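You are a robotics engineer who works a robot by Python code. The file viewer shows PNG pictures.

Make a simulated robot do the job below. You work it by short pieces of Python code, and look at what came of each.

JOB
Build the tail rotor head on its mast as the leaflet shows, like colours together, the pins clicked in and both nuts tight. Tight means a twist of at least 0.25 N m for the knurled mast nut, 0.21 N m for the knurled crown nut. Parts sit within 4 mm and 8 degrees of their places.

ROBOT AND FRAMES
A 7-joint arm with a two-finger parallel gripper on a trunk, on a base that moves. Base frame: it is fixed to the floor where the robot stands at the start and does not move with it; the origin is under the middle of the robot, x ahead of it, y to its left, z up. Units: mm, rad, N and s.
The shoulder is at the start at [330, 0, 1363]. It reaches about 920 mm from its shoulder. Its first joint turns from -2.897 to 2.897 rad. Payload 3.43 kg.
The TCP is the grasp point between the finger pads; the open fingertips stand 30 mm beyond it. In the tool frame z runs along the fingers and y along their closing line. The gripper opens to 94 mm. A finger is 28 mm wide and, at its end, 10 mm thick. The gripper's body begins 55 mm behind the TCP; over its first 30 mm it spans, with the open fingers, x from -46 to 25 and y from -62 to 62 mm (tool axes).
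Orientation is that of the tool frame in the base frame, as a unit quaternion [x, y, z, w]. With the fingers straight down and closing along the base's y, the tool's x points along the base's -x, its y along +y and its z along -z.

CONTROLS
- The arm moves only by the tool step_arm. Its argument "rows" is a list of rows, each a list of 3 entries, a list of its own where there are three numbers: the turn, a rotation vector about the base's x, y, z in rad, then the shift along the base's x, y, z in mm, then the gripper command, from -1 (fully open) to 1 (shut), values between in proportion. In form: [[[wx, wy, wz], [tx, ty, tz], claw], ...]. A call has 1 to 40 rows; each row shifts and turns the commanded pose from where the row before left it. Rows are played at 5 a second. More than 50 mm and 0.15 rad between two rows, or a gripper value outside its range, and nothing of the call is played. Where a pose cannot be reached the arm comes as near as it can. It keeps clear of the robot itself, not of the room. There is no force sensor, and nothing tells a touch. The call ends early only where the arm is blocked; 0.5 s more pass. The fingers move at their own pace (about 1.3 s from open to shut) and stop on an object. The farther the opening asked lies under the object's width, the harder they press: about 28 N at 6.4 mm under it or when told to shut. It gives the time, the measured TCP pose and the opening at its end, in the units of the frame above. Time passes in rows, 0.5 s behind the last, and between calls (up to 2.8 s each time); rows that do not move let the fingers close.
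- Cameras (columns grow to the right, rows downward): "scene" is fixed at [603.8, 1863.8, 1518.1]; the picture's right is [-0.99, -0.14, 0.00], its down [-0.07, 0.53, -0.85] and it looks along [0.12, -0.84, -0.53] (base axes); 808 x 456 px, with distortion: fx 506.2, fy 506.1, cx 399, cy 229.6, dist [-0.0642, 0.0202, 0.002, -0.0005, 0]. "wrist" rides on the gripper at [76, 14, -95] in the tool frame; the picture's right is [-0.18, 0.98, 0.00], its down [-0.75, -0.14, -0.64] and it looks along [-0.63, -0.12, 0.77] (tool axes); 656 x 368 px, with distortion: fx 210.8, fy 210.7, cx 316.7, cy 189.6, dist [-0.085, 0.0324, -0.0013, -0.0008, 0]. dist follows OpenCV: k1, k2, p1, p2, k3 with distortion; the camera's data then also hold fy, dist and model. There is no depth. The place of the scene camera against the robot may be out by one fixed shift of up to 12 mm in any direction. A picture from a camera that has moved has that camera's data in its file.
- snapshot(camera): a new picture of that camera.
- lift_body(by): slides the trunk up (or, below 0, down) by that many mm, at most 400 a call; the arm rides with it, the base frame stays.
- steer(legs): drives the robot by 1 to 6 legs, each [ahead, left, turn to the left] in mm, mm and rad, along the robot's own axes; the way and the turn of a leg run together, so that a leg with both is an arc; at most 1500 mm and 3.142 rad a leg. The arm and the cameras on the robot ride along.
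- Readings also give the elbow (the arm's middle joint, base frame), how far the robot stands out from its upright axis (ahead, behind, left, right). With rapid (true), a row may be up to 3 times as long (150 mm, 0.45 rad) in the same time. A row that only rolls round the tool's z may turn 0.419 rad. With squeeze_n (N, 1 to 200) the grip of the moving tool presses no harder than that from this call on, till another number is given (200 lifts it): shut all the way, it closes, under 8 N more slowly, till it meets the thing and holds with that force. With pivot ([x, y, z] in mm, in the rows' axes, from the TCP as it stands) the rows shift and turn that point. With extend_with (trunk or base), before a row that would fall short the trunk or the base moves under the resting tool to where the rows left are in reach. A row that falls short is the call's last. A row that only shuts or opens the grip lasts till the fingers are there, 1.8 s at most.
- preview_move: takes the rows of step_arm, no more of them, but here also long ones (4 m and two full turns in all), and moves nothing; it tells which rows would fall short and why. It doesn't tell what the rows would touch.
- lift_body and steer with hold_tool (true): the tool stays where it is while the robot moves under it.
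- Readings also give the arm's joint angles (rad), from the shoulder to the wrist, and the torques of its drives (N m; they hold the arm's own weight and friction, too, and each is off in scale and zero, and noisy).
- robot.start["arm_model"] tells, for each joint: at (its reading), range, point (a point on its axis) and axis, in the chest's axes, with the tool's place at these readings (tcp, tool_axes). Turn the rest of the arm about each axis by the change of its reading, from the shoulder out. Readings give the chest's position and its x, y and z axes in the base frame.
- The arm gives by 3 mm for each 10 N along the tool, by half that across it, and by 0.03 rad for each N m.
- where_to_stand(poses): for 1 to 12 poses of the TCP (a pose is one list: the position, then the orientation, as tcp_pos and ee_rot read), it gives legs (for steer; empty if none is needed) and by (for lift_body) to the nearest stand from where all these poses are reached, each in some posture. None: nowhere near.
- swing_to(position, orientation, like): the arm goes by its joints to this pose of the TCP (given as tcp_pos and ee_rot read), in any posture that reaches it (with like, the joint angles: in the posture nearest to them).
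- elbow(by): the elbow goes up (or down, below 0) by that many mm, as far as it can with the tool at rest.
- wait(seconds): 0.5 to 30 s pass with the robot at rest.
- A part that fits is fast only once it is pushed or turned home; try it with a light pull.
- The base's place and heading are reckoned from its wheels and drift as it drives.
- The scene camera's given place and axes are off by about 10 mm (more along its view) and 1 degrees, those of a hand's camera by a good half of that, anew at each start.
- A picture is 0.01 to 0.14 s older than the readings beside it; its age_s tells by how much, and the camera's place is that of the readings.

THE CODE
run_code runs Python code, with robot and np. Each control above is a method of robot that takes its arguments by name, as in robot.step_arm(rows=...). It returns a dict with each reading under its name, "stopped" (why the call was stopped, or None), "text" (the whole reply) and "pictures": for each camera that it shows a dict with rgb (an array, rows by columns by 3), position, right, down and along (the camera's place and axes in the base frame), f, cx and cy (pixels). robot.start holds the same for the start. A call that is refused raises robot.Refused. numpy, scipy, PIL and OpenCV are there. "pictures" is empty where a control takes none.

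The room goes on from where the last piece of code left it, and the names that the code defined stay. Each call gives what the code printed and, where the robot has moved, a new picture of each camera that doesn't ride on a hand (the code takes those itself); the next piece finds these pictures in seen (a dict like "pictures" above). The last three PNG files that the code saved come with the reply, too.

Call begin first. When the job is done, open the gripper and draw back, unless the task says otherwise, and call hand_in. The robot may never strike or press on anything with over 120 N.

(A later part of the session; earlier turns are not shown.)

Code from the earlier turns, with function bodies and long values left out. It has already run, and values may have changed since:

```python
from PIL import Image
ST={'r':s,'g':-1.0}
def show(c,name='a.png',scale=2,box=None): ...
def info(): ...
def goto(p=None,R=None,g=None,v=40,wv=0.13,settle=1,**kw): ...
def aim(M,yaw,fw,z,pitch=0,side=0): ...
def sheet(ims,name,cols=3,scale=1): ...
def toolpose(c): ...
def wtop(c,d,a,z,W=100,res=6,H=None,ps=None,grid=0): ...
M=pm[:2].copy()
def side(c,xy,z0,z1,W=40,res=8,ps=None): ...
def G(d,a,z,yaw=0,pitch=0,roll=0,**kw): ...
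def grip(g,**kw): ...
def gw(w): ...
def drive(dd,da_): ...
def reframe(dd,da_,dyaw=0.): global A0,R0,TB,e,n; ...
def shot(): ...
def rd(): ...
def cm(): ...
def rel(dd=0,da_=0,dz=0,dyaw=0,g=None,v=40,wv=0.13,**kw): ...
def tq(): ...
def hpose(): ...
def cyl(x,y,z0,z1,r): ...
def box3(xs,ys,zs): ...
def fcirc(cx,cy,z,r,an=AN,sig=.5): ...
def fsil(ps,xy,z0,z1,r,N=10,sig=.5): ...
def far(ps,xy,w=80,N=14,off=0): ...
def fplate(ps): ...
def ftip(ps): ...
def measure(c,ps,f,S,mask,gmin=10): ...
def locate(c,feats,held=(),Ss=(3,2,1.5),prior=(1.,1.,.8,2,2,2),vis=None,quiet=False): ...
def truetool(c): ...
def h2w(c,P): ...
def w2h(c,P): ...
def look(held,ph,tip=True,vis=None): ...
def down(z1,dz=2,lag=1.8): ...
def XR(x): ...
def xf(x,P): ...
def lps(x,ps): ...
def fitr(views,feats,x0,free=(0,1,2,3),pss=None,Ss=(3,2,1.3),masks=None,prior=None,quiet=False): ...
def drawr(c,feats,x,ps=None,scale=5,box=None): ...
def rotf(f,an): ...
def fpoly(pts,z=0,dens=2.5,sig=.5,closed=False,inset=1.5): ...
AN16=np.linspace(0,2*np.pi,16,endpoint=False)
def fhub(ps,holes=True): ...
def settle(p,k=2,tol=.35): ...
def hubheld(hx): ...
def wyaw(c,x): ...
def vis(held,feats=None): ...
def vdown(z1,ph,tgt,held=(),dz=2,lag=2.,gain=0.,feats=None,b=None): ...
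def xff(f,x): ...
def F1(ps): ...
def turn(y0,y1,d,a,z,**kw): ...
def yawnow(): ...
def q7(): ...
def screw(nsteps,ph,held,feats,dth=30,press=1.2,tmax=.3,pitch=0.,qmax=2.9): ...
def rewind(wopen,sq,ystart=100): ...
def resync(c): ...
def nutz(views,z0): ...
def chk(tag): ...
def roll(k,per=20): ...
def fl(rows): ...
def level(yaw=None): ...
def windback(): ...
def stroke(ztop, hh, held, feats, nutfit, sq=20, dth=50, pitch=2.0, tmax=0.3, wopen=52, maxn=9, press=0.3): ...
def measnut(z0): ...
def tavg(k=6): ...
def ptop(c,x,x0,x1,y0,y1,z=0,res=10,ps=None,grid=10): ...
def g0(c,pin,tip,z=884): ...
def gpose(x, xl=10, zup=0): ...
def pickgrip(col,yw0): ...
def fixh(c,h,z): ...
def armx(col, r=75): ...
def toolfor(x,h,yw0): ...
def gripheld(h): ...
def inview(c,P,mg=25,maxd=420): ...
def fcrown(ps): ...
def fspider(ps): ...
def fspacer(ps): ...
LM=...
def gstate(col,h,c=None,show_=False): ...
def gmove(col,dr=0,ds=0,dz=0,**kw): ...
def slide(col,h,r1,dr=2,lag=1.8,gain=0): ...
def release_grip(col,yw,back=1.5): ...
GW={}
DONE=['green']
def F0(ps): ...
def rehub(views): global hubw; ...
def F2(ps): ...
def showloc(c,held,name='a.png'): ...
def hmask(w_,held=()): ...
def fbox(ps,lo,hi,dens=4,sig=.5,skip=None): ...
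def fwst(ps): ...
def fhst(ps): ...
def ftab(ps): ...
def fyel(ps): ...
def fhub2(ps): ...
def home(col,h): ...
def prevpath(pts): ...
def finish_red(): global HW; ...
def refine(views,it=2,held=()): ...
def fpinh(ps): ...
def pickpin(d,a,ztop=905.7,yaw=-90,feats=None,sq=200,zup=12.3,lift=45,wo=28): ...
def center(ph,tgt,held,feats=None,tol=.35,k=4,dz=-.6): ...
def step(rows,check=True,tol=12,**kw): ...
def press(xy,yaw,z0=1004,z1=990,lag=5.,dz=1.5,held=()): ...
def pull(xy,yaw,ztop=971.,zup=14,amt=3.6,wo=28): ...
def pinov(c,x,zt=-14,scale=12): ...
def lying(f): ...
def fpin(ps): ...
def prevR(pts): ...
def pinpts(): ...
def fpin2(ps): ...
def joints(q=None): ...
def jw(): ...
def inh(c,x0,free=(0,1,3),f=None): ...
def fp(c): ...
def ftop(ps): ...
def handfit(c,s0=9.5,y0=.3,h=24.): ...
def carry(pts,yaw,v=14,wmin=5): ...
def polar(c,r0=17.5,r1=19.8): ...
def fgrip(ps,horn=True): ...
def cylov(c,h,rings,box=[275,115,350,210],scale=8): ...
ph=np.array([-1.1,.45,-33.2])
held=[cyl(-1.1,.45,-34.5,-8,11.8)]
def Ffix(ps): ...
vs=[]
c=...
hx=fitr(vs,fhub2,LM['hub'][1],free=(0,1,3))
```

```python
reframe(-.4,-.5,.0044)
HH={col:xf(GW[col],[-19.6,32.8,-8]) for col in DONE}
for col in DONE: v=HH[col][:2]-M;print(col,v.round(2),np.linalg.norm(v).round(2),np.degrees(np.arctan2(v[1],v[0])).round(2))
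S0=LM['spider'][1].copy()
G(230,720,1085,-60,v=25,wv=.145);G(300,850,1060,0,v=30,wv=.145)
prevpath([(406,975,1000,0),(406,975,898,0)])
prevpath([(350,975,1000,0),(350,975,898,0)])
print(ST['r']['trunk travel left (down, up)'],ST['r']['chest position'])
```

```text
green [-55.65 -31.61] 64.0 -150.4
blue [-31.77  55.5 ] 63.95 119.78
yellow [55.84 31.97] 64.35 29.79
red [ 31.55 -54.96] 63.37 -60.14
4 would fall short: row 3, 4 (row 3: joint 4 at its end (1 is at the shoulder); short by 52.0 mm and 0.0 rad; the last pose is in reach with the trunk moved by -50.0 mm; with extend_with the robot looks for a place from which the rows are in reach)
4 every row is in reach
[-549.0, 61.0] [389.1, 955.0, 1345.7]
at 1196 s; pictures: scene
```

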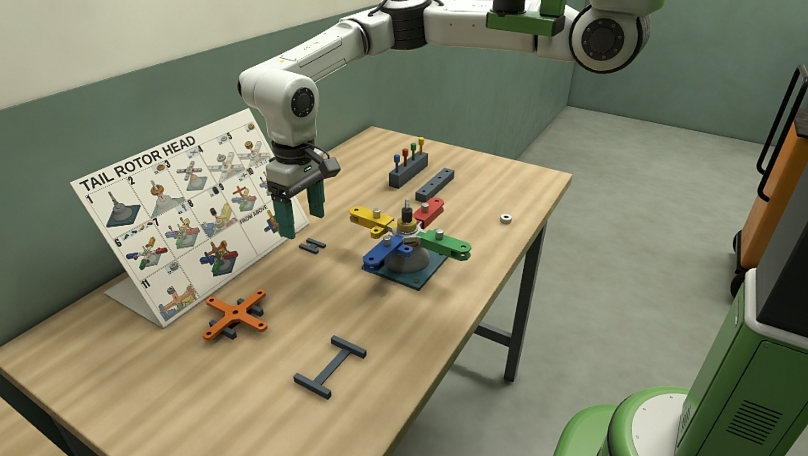

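```python
G(260,780,1085,0,v=30)
drive(0,90)
vs=[];D=[]
for y in (0,-60):
    goto(*aim(M,y,-15,1085),wv=.145,v=30);c=shot();locate(c,F2,[],Ss=(5,3,2,1.5),prior=(5,5,3,3,3,10));vs.append(c)
    p=toolpose(c)[1];dl=c['dl'];v=np.r_[M,1000]-p;D.append(np.r_[dl[:3]+np.cross(dl[3:]*1e-3,v),dl[5]])
D=np.array(D);print(D.round(2));m=D.mean(0);reframe(-m[0],-m[1],-m[3]*.7e-3)
G(300,850,1060,0,v=30,wv=.145)
G(400,975,1000,0,g=gw(36),v=25);v1=shot();G(406,975,945,0,v=15);v2=shot();info()
xs=fitr([v2],fspider,S0,free=(0,1,3),Ss=(5,3,2,1.3))
show(v2,'a.png',2);Image.fromarray(wtop(v1,S0[0],S0[1],882.7,180,6)).save('b.png')
```

```text
chest [ -92.2  584.2 1345.7] [116.9, 1161.1, -0.384] [-541.0, 69.0]
loc dl [-1.49  0.36  0.03 -1.08  1.11  0.6 ] n 821 med 0.22 sd [0.12 0.08 0.08]
loc dl [ 0.17  0.11  0.3   0.4  -1.13  1.29] n 631 med 0.23 sd [0.13 0.16 0.12]
[[-1.59  0.27  0.02  0.6 ]
 [ 0.28  0.15  0.3   1.29]]
t 1208.0 tcp [407.3 974.2 942.8] yaw -0.1 z [ 0.002 -0.002 -1.   ] w 35.9 q [-0.244, 1.325, -1.792, 0.67, -1.557, 1.243, -2.197] elb [ 246.  708. 1252.]
fit [378.57 974.44 882.78] [0.15 0.   0.  ] med 0.22 n 105
at 1208 s; pictures: scene, a.png, b.png
```

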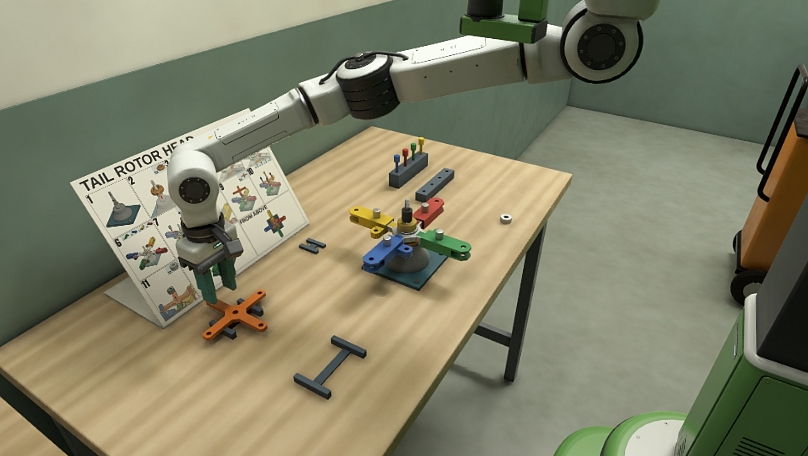

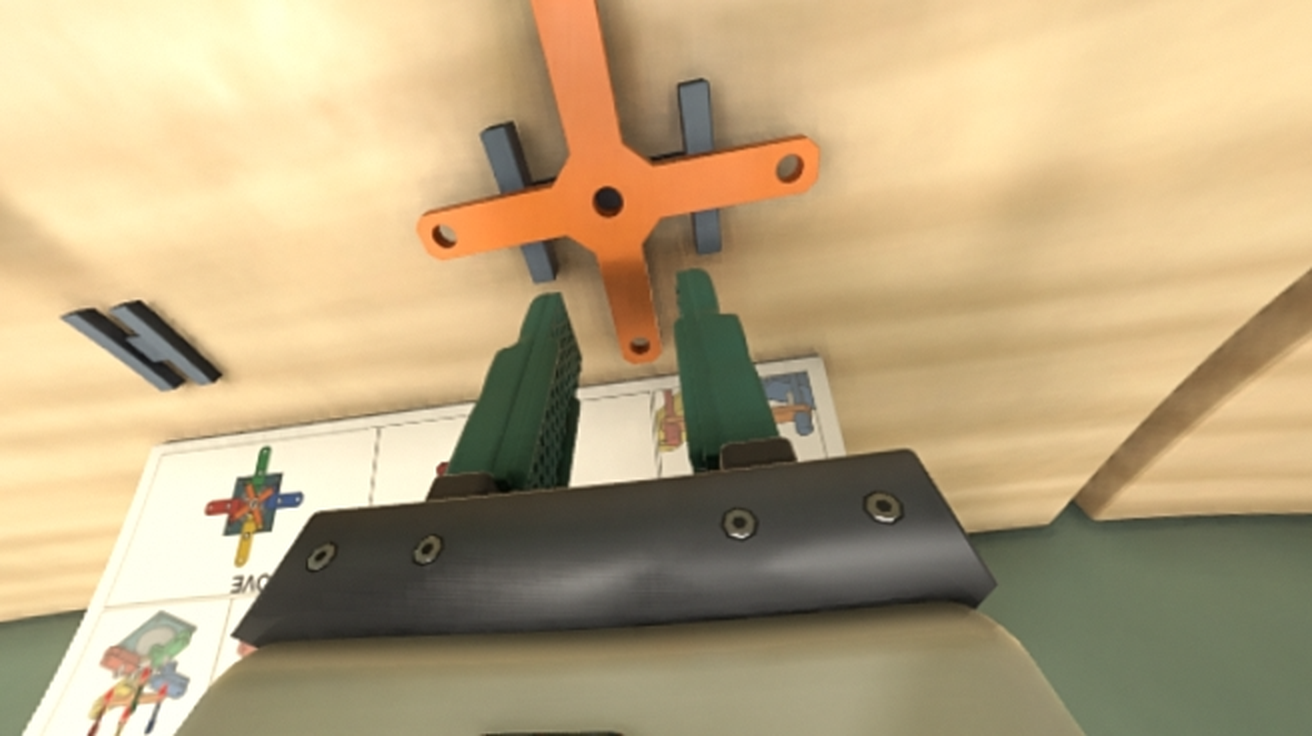

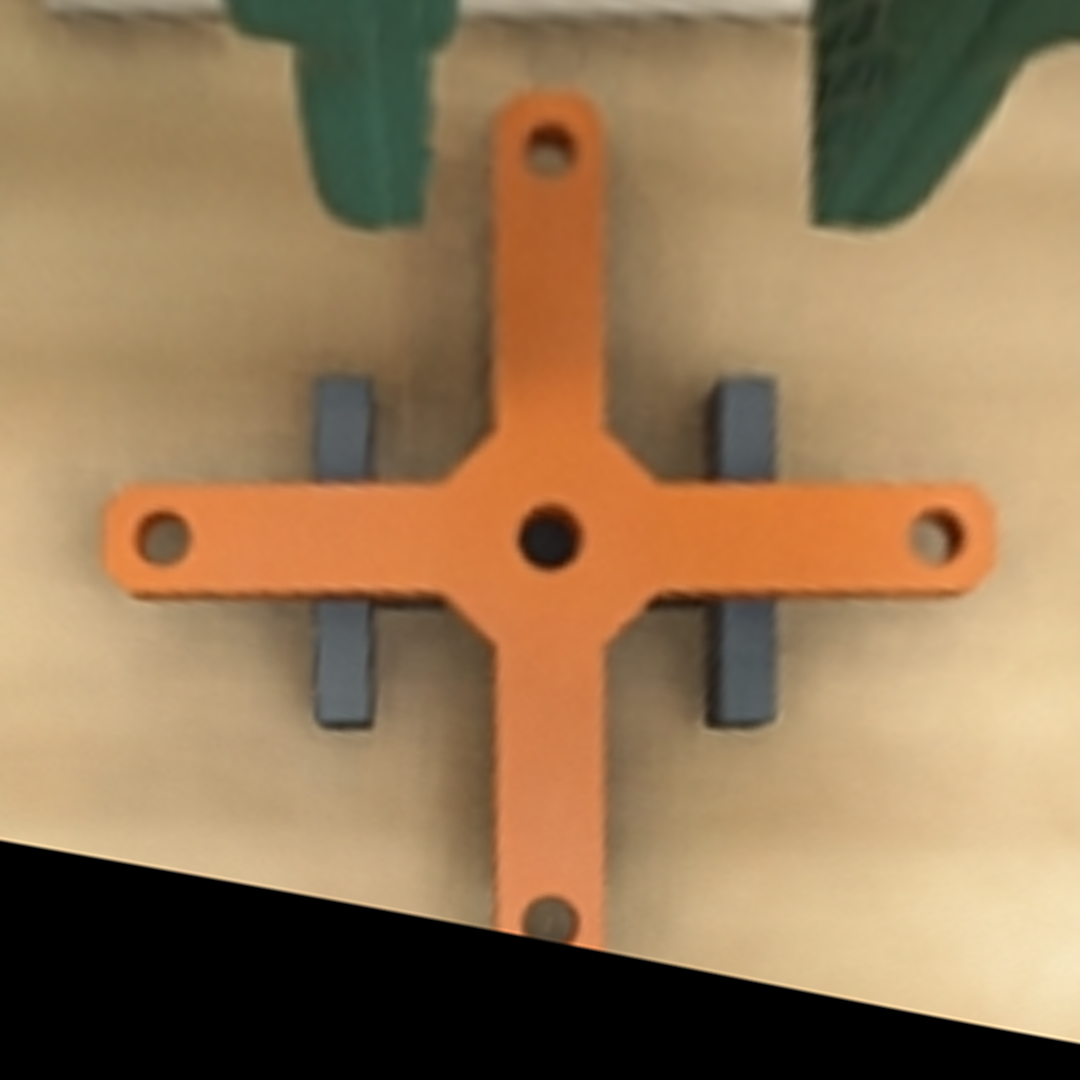

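```python
grip(gw(27));G(xs[0]+35,xs[1],916,0,v=8);c=shot()
h=fitr([c],fspider,[-35,0,882.7-rd()[2],0],free=(0,1,2,3),pss=[hpose()],Ss=(5,3,2,1.3))
rel(h[0]+35,h[1]-.4,0);rel(dz=-h[2]*-1+14.5,v=5);c=shot();print(cm(),rd())
h=fitr([c],fspider,[-35,0,-14.5,0],free=(0,1,2,3),pss=[hpose()],Ss=(4,3,2,1.3));show(c,'a.png',2)
```

```text
fit [-36.87  -0.18 -32.13] [0.29 0.   0.  ] med 0.25 n 102
[411.66  973.863 898.4  ] [413.348 974.227 897.3  ]
fit [-34.78  -0.88 -14.85] [0.22 0.   0.  ] med 0.27 n 99
at 1212 s; pictures: scene, a.png
```

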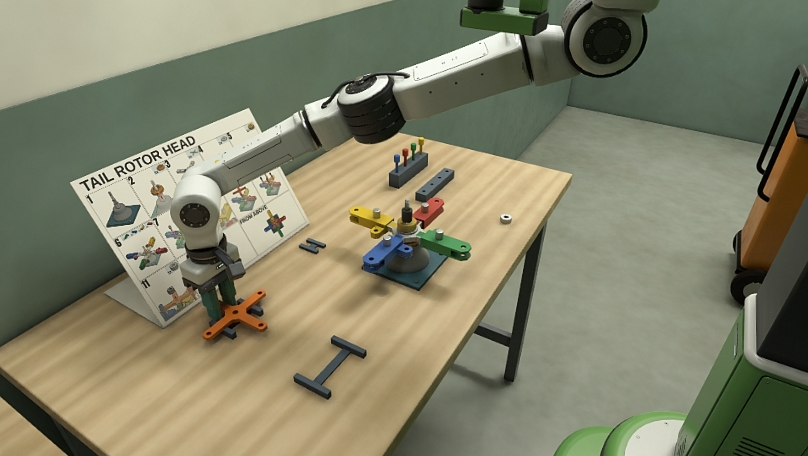

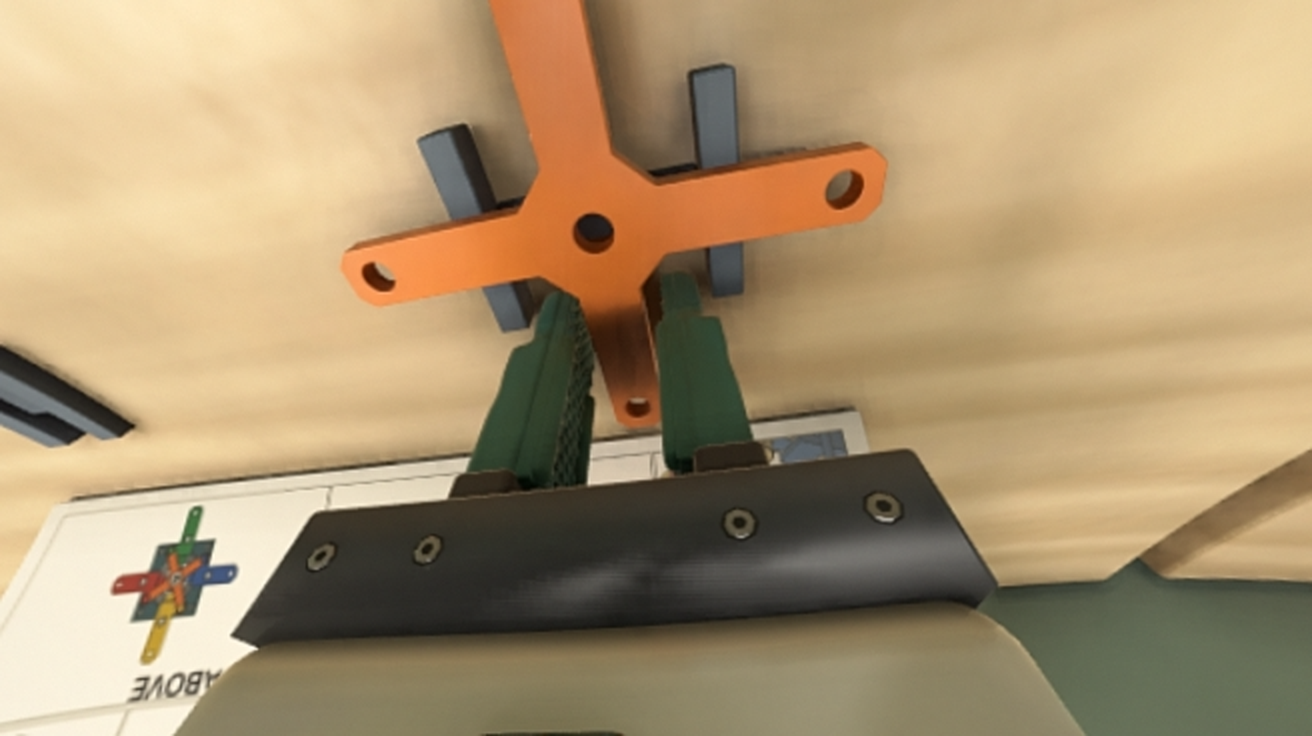

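```python
rel(0,-.8,0);print('w',grip(1,squeeze_n=200));cg=shot()
rel(dz=6,v=2);rel(dz=24,v=6);c2=shot();print(ST['r']['width']);LM.pop('spider')
def fspider2(ps):
    o=[fcirc(0,0,0,5.5,AN16,.4)]
    for k in range(4):
        o+=[rotf(g,k*np.pi/2) for g in [fcirc(64.3,0,0,4.7,AN16,.4)]+fpoly([(20,9),(69,9)],dens=5,sig=.8)+fpoly([(20,-9),(69,-9)],dens=5,sig=.8)+fpoly([(18,9),(9,18)],dens=3,sig=.8)+fpoly([(74.3,-4.5),(74.3,4.5)],dens=2,sig=.8)]
    return o
h0=fitr([c],fspider2,h,free=(0,1,2,3,4,5),pss=[hpose()])
h1=fitr([cg],fspider2,h0,free=(0,1,2,3,4,5),pss=[hpose()])
hs=fitr([c2],fspider2,h1,free=(0,1,2,3,4,5),pss=[hpose()])
Image.fromarray(drawr(c2,fspider2,hs,hpose(),scale=5,box=[160,0,460,230])).save('a.png')
```

```text
w 17.5
17.5
fit [-34.89  -0.9  -14.51] [0.29 0.22 0.1 ] med 0.19 n 140
fit [-35.08   0.12 -15.13] [0.25 0.19 0.08] med 0.17 n 121
fit [-35.06   0.12 -15.14] [0.23 0.21 0.3 ] med 0.18 n 119
at 1215 s; pictures: scene, a.png
```

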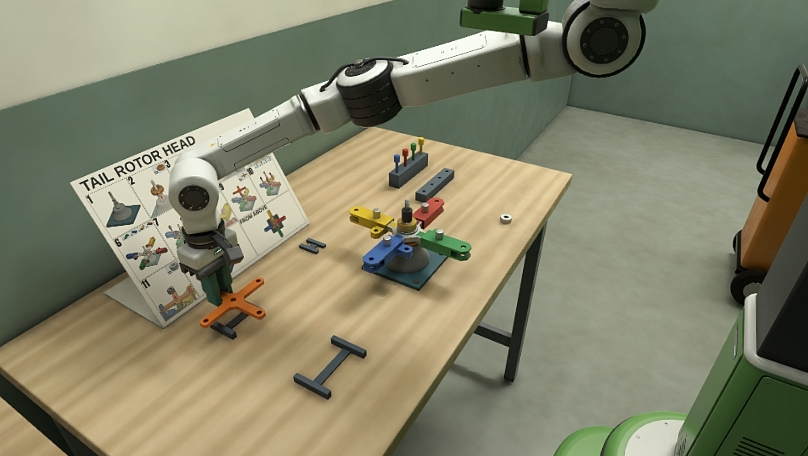

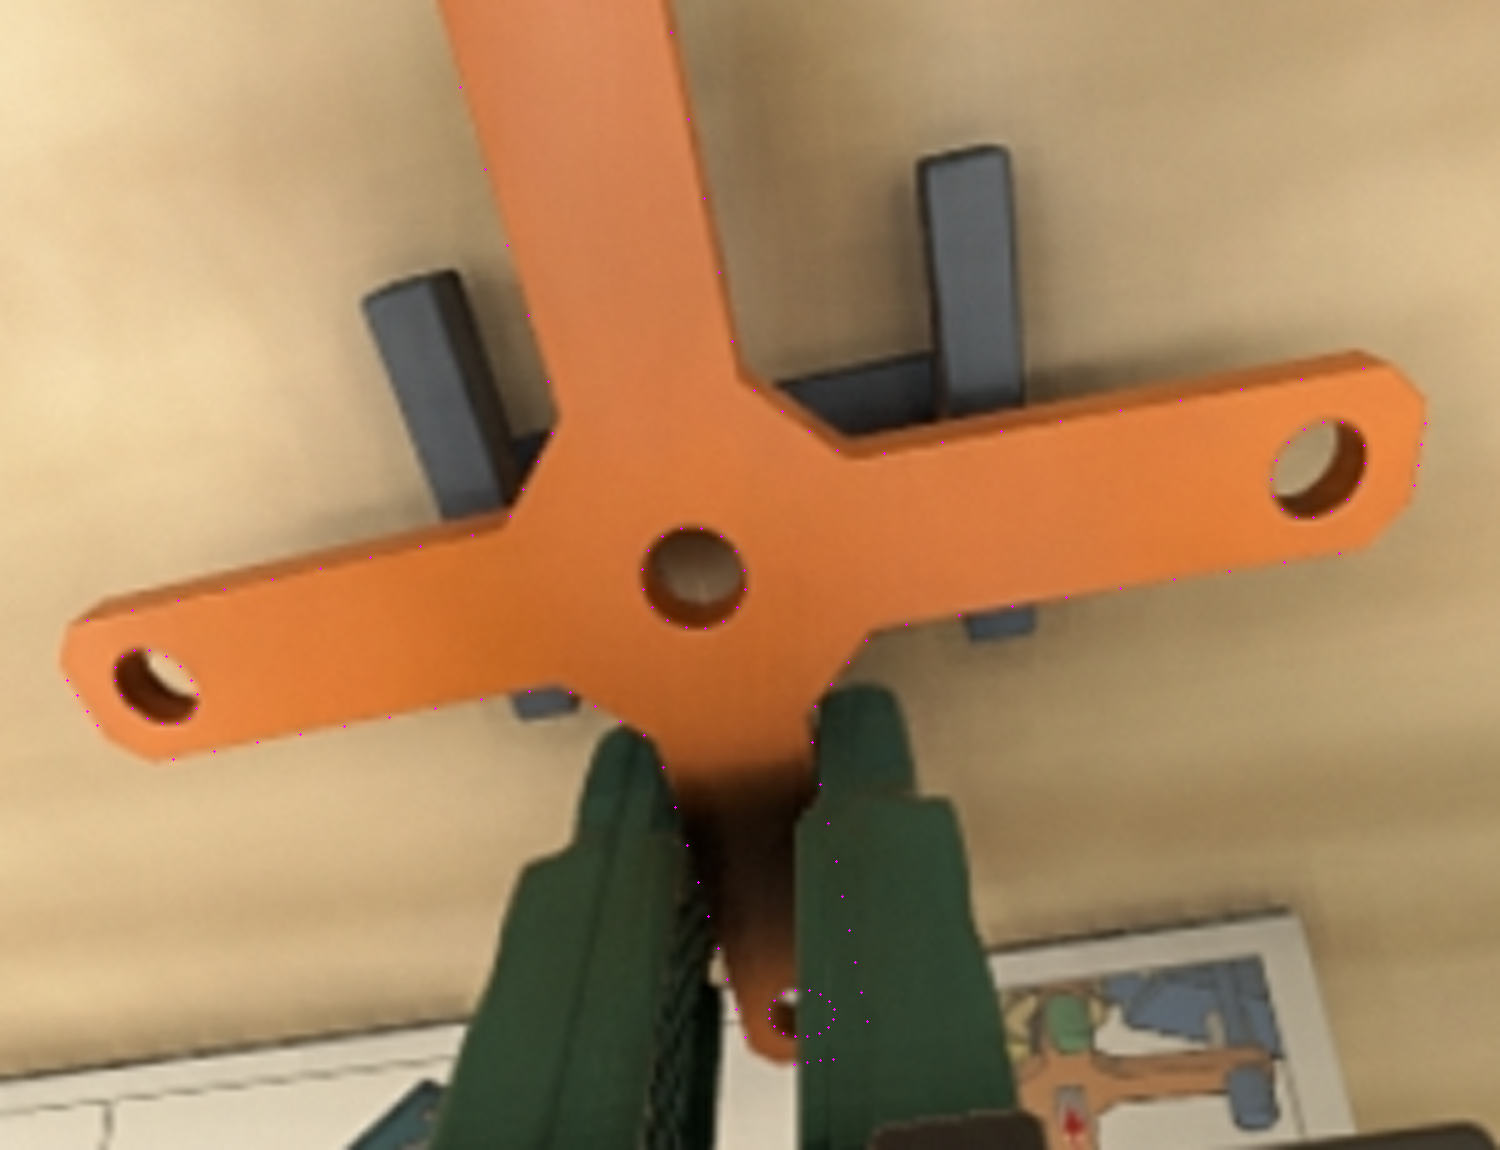

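```python
def spmask(x): return [xf(x,box3((-76,76),(-10.5,10.5),(-9,.5))),xf(x,box3((-10.5,10.5),(-76,76),(-9,.5))),xf(x,cyl(0,0,-9,.5,21.5))]
held=spmask(hs);Y=29.5;u=np.array([np.cos(np.radians(Y)),np.sin(np.radians(Y))]);tp=M+35.06*u
carry([(390,940,1000,0),(320,800,1058,15),(*tp,1058,Y)],0)
c=shot();hs2=fitr([c],fspider2,hs,free=(0,1,2,3,4,5),pss=[hpose()])
ph=xf(hs,[0,0,-8]);rel(dz=-8,v=3)
c=center(ph,M,held);showloc(c,held)
def spw(c,h):
    Rt,p=truetool(c);o=h2w(c,h[:3]);a=h2w(c,xf(h,[64,0,0]))-o;b=h2w(c,xf(h,[0,64,0]))-o;return o.round(2),np.degrees(np.arctan2(a[1],a[0])).round(2),np.degrees([a[2]/64,b[2]/64]).round(2)
print(spw(c,hs))
```

```text
[ 390  940 1000    0] 17.5
[ 320  800 1058   15] 17.5
[ 230.  671. 1058.   30.] 17.5
fit [-35.02   0.16 -15.11] [0.2  0.32 0.2 ] med 0.15 n 117
err [-1.17 -0.08] z 1026.4 [ 1.3 -0.1 -0.5]
err [-0.64  0.31] z 1025.6 [ 1.8 -0.4 -0.6]
err [-0.24 -0.61] z 1025.0 [ 1.8  0.4 -0.7]
err [ 0.26 -0.04] z 1024.1 [ 1.4  0.2 -0.9]
(array([ 199.  ,  653.67, 1032.14]), np.float64(29.66), array([-0.24,  0.13]))
at 1225 s; pictures: scene, a.png
```

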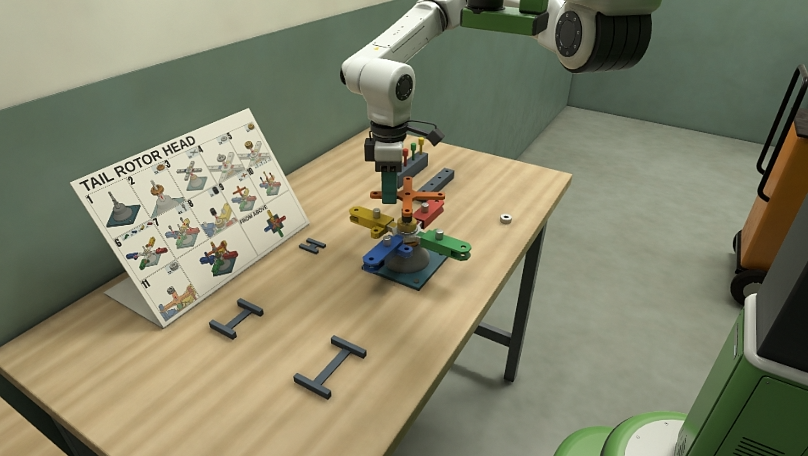

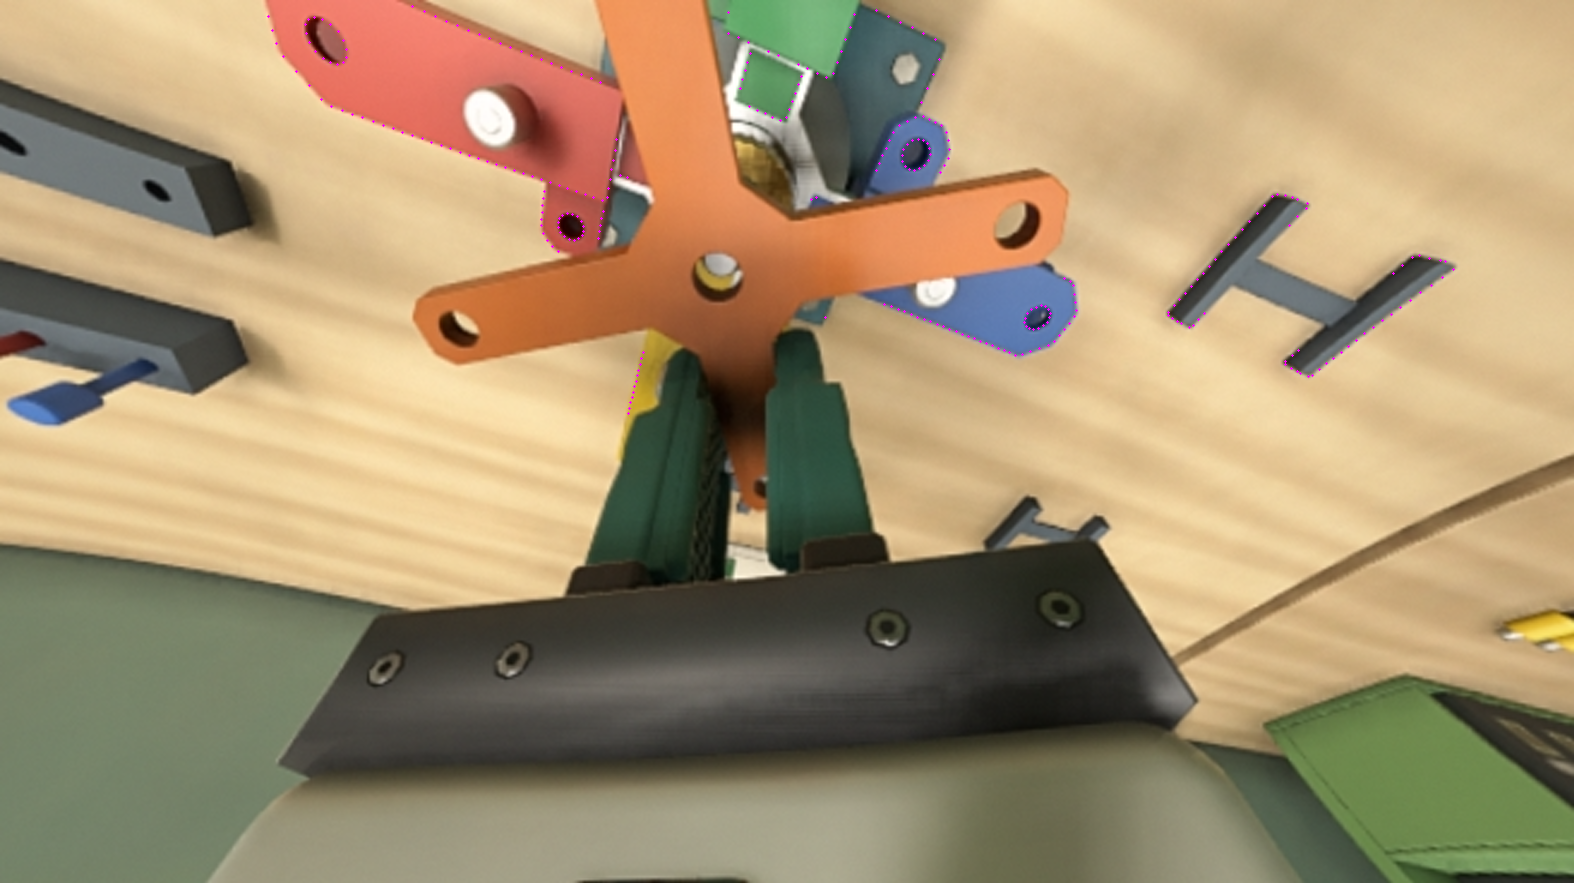

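```python
def spdown(z1,dz=1.8,lag=2.,b=-.7):
    global c,hs2
    while cm()[2]>z1+.01:
        rel(dz=-min(dz,cm()[2]-z1));c=vis(held,F2);hs2=fitr([c],fspider2,hs2,free=(0,1,2,3,4,5),pss=[hpose()],Ss=(2,1.3),quiet=True)
        o,yw,tl=spw(c,hs2);l=truetool(c)[1][2]-cm()[2]-b
        print('cmd %.1f'%cm()[2],(o-[*M,0]).round(2),yw,tl,'lag %.1f'%l,'inhand',hs2[:3].round(1),np.degrees(hs2[3:]).round(1))
        if l>lag or abs(np.degrees(hs2[5]-hs[5]))>1.2: print('STOP');return False
        er=M-o[:2]
        if np.abs(er).max()>.5 and o[2]>1027: rel(*(er*.5),0)
    return True
ok=spdown(1032);show(c,'a.png',2)
```

```text
cmd 1046.4 [   0.      0.14 1030.53] 29.59 [-0.26  0.22] lag -0.1 inhand [-35.    0.2 -15.1] [0.2 0.3 0.3]
cmd 1044.6 [   0.27    0.28 1028.72] 29.57 [-0.2   0.17] lag -0.1 inhand [-35.    0.2 -15.1] [0.2 0.2 0.2]
cmd 1042.8 [   0.57    0.34 1026.95] 29.57 [-0.19  0.23] lag -0.0 inhand [-35.    0.2 -15.1] [0.2 0.3 0.2]
cmd 1041.0 [   0.8     0.35 1025.21] 29.57 [-0.25  0.19] lag 0.0 inhand [-35.    0.2 -15.1] [0.2 0.3 0.2]
cmd 1039.2 [   0.61   -0.51 1023.59] 29.51 [-0.23  0.23] lag 0.2 inhand [-35.    0.2 -15.1] [0.2 0.3 0.2]
cmd 1037.4 [   0.74   -0.42 1021.76] 29.52 [-0.23  0.21] lag 0.2 inhand [-35.    0.1 -15.1] [0.2 0.3 0.1]
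cmd 1035.6 [   0.51   -0.49 1019.36] 29.5 [-0.11  0.18] lag -0.4 inhand [-35.    0.2 -15.1] [0.1 0.3 0.1]
cmd 1033.8 [   0.13   -0.51 1017.72] 29.54 [-0.04  0.11] lag -0.2 inhand [-35.    0.2 -15.2] [0.1 0.2 0. ]
cmd 1032.0 [   0.25   -0.27 1016.15] 29.54 [-0.01  0.1 ] lag 0.0 inhand [-35.1   0.2 -15.2] [ 0.1  0.2 -0. ]
at 1230 s; pictures: scene, a.png
```

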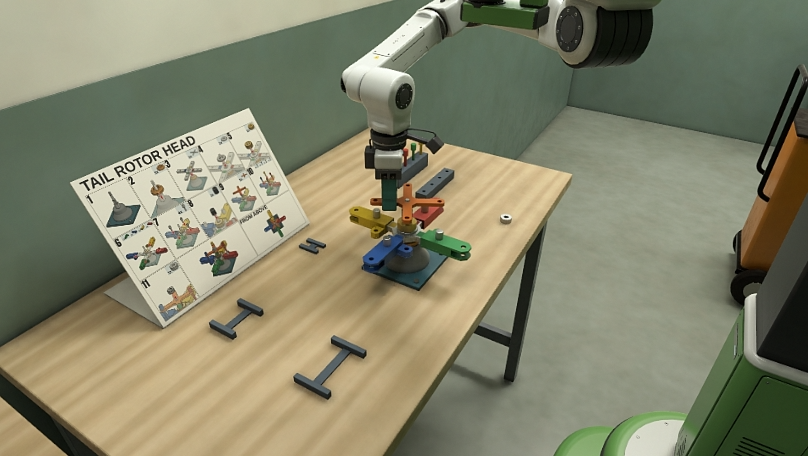

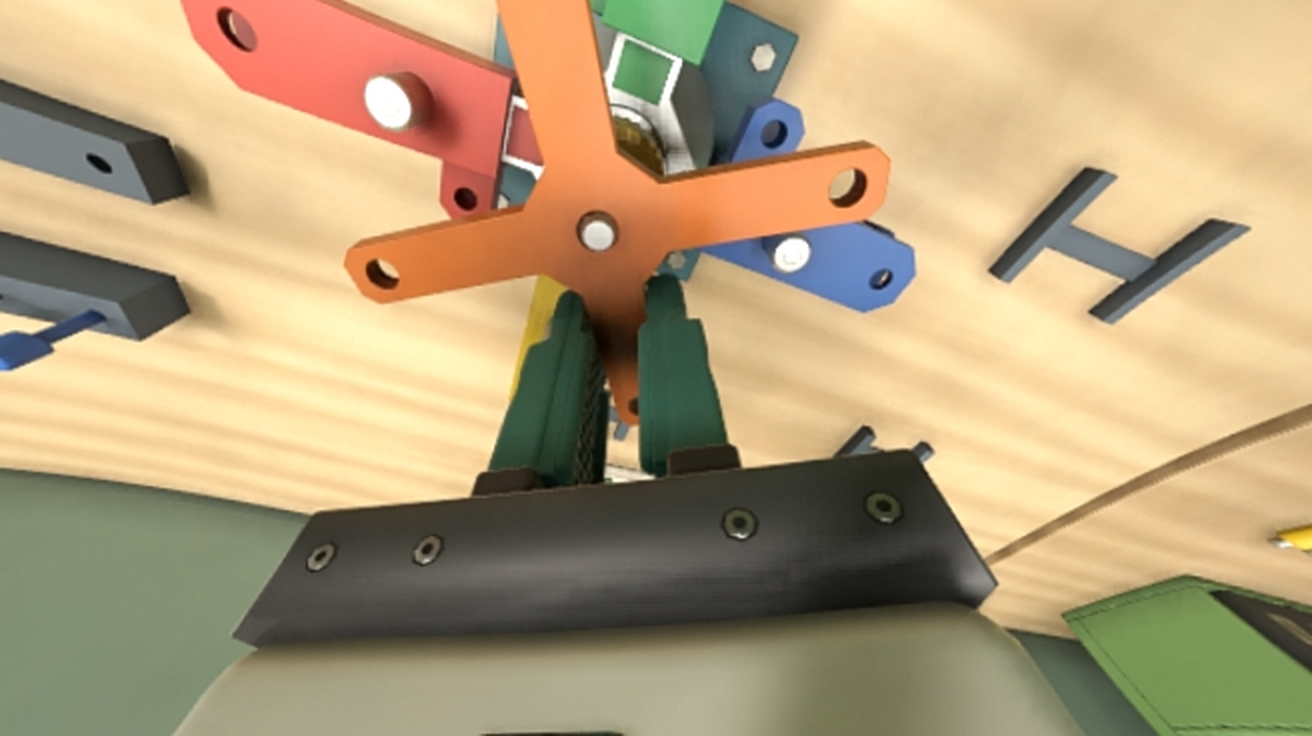

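```python
rel(-.2,.2,-1,dyaw=.2)
ok=spdown(1018.4,dz=1.6,lag=1.3);show(c,'a.png',2)
```

```text
cmd 1029.4 [  -0.4    -0.19 1014.22] 29.55 [0.02 0.1 ] lag 0.7 inhand [-35.1   0.2 -15.1] [0.1 0.2 0.1]
cmd 1027.8 [  -0.35   -0.03 1012.56] 29.58 [-0.14  0.16] lag 0.6 inhand [-35.1   0.2 -15.1] [0.1 0.3 0.1]
cmd 1026.2 [  -0.33   -0.22 1010.95] 29.53 [-0.03  0.14] lag 0.6 inhand [-35.    0.2 -15.1] [0.1 0.2 0.1]
cmd 1024.6 [  -0.15   -0.13 1009.19] 29.5 [-0.05  0.06] lag 0.4 inhand [-35.    0.3 -15.2] [0.1 0.1 0. ]
cmd 1023.0 [  -0.04   -0.14 1007.38] 29.49 [-0.08  0.07] lag 0.2 inhand [-35.    0.3 -15.1] [0.1 0.1 0. ]
cmd 1021.4 [  -0.23   -0.17 1005.81] 29.51 [0.04 0.11] lag 0.3 inhand [-35.1   0.3 -15.1] [0.1 0.2 0.1]
cmd 1019.8 [  -0.14   -0.23 1004.04] 29.48 [-0.07 -0.03] lag 0.1 inhand [-35.    0.3 -15.2] [0.1 0.1 0.1]
cmd 1018.4 [   0.02   -0.22 1003.68] 29.49 [-0.12 -0.04] lag 1.1 inhand [-35.    0.3 -15.2] [0.1 0.1 0.1]
at 1235 s; pictures: scene, a.png
```

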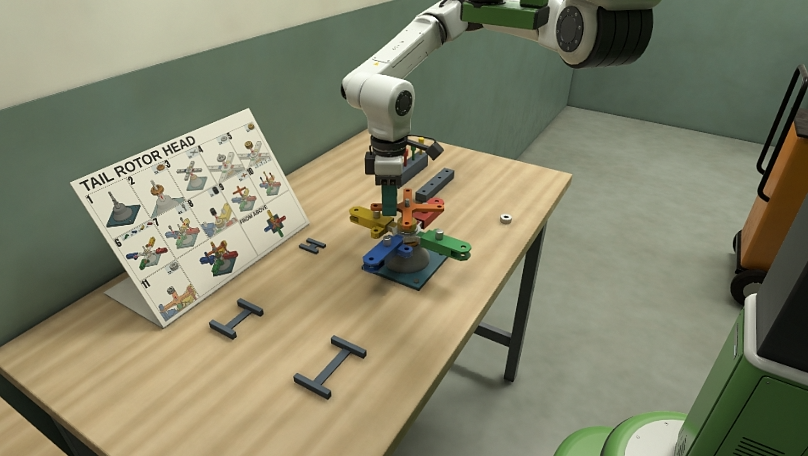

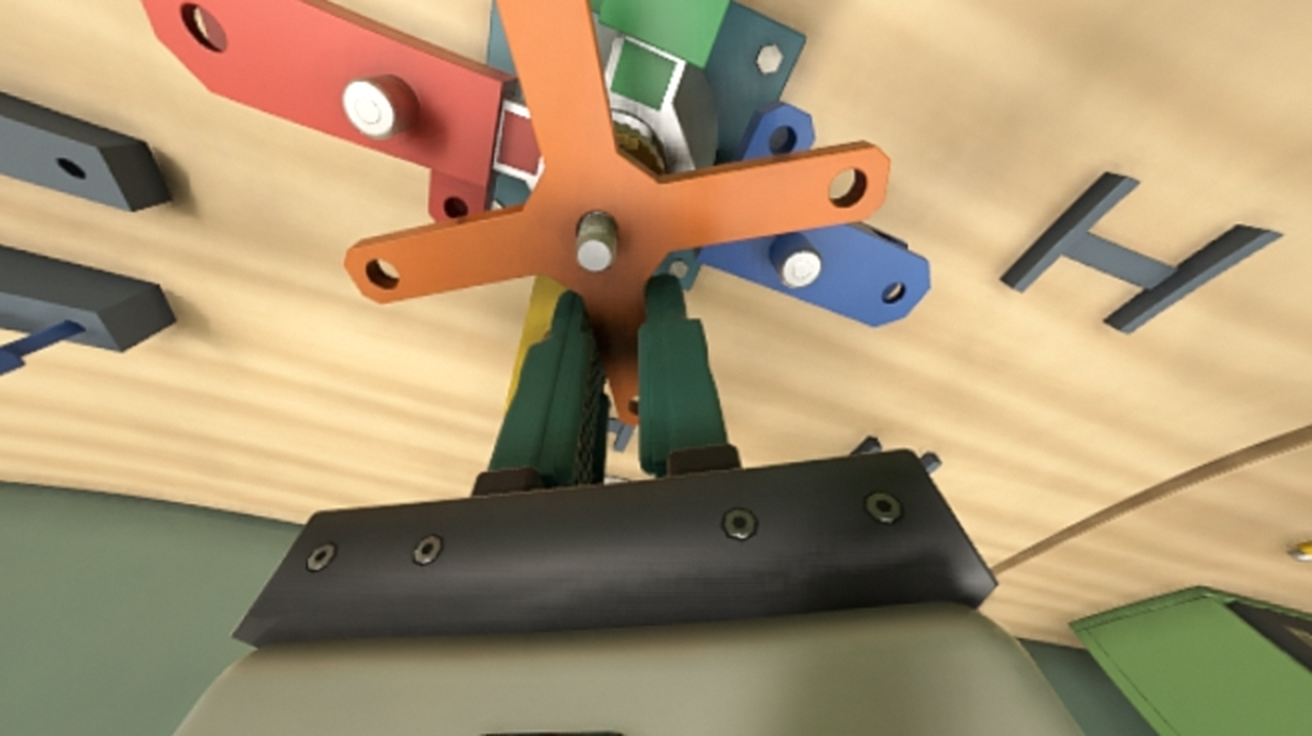

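```python
rel(dz=.8);grip(gw(32));rel(dz=1085-cm()[2],v=10)
SW=np.array([*M,1003.8,np.radians(29.5),0,0])
def spm(c):  # mask for the spider and links in the world, as hand points
    return [np.array([w2h(c,p) for p in P]) for P in spmask(SW)]
def vis2(held=(),extra=(),feats=None,sp=True):
    c=shot();ex=[np.array([w2h(c,p) for p in P]) for P in list(extra)+(spmask(SW) if sp else [])]
    ex=[P for P in ex if (((P-hpose()[1])@hpose()[0])[:,2]>8).all()]
    locate(c,feats or F2,list(held)+ex,quiet=True,prior=(1.2,1.2,1.2,2,2,2));return c
vs=[]
for y,z,fw_ in ((30,1100,30),(-30,1100,30),(-90,1100,30),(-150,1100,30)):
    goto(*aim(M,y,fw_,z),g=gw(80),wv=.145);vs.append(vis2());print(vs[-1]['dl'].round(1))
SW=fitr(vs,fspider2,SW,free=(0,1,2,3,4,5))
for k,col in enumerate(['yellow','blue','green','red']):
    P=xf(SW,[64.2*np.cos(k*np.pi/2),64.2*np.sin(k*np.pi/2),0]);print(col,(P-HH[col]).round(2))
show(vs[1],'a.png',2)
```

```text
[-0.2  0.3  0.2  2.3 -0.1  0.7]
[-0.3  0.3 -1.6 -0.   0.9  2.4]
[-0.2  0.6 -0.5  0.6  1.2  2.4]
[ 1.1 -0.6 -1.2  2.4 -0.1  1.4]
fit [ 199.15  653.18 1003.05] [29.52  0.25  0.  ] med 0.18 n 581
yellow [-0.04 -0.79 58.18]
blue [ 0.07 -0.09 58.29]
green [-0.28 -0.47 57.91]
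red [ 0.01 -1.36 57.8 ]
at 1245 s; pictures: scene, a.png
```

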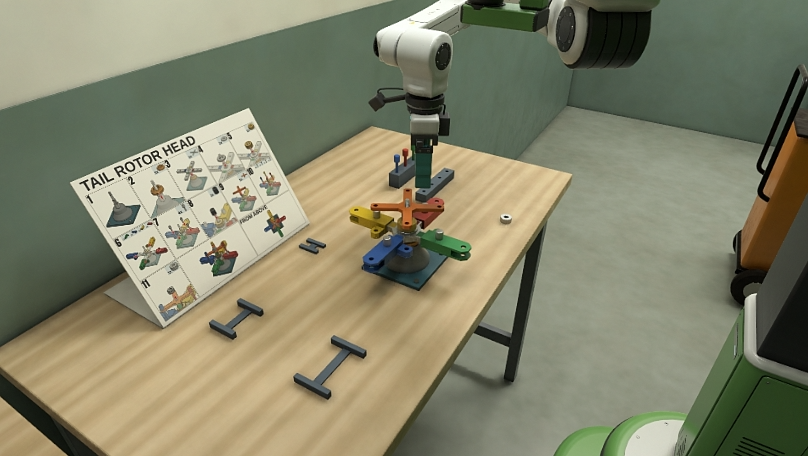

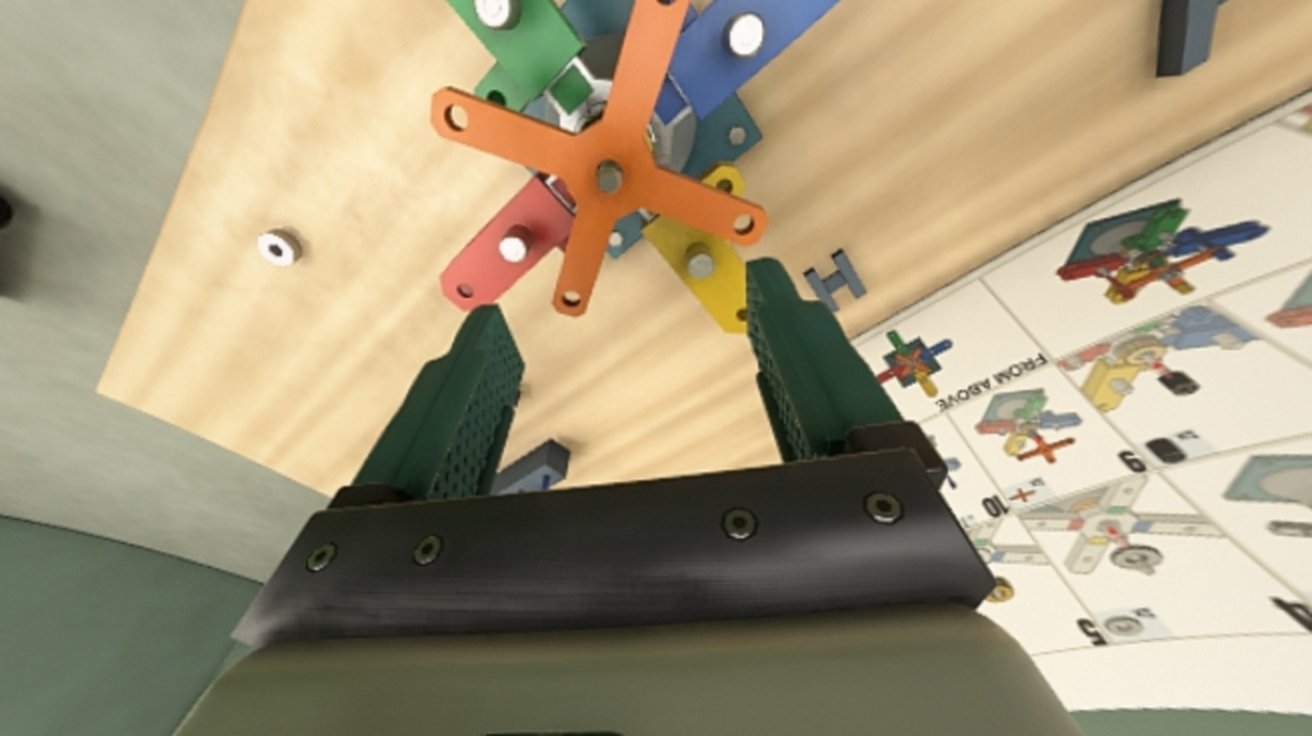

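```python
LM['spider']=(fspider2,SW)
G(260,560,1100,-90,v=30,wv=.145,g=gw(50));G(401,300,1060,-90,v=35);w1=shot()
G(401,271,995,-90,v=20);w2=shot()
G(370,285,1000,0,v=20,wv=.145);w3=shot();info()
sheet([w1,w2,w3],'a.png',cols=2,scale=1.4)
sheet([side(w3,(401.2,a_),890,965,36,10) for a_ in (361.5,316.3,270.9,225)],'b.png',cols=4)
```

```text
Traceback (most recent call last):
  File "code151", line 4, in <module>
    G(370,285,1000,0,v=20,wv=.145);w3=shot();info()
    ~^^^^^^^^^^^^^^^^^^^^^^^^^^^^^
  File "code21", line 2, in G
    def G(d,a,z,yaw=0,pitch=0,roll=0,**kw): return goto(T(d,a,z),RD(yaw,pitch,roll),**kw)
                                                   ~~~~^^^^^^^^^^^^^^^^^^^^^^^^^^^^^^^^^^
  File "code14", line 18, in goto
    r=step(rows[:40],**kw); rows=rows[40:]
  File "code91", line 6, in step
    if not t.startswith('every row is in reach'): raise Off('preview: '+t)
                                                  ^^^^^^^^^^^^^^^^^^^^^^^^
Off: preview: would fall short: row 11 (row 11: joint 7 at its end (1 is at the shoulder); short by 2.0 mm and 0.105 rad; another posture of the arm reaches the last pose; with extend_with the robot looks for a place from which the rows are in reach)
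at 1251 s; pictures: scene
```

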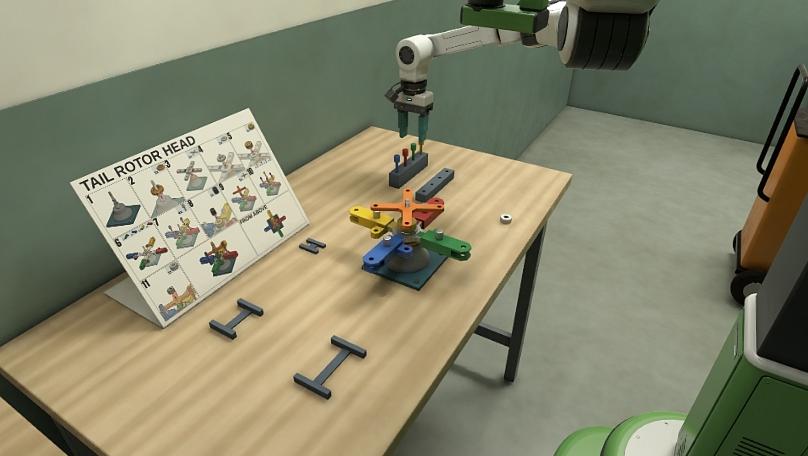

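```python
info()
G(425,275,1000,-175,v=20,wv=.145,g=gw(90));w3=shot();info()
sheet([w1,w2,w3],'a.png',cols=2,scale=1.4)
sheet([side(w3,(401.2,a_),870,965,36,10) for a_ in (361.5,316.3,270.9,225)],'b.png',cols=4)
```

```text
t 1251.3 tcp [403.  268.9 996.2] yaw -90.3 z [-0.003 -0.001 -1.   ] w 49.9 q [1.147, 1.445, -1.888, 1.061, -1.527, 1.236, -1.639] elb [  92.  264. 1304.]
t 1254.0 tcp [426.1 273.8 999.9] yaw -175.2 z [-0.003  0.003 -1.   ] w 89.7 q [1.075, 1.45, -1.894, 0.967, -1.484, 1.239, -0.185] elb [ 114.  278. 1309.]
at 1254 s; pictures: scene, a.png, b.png
```

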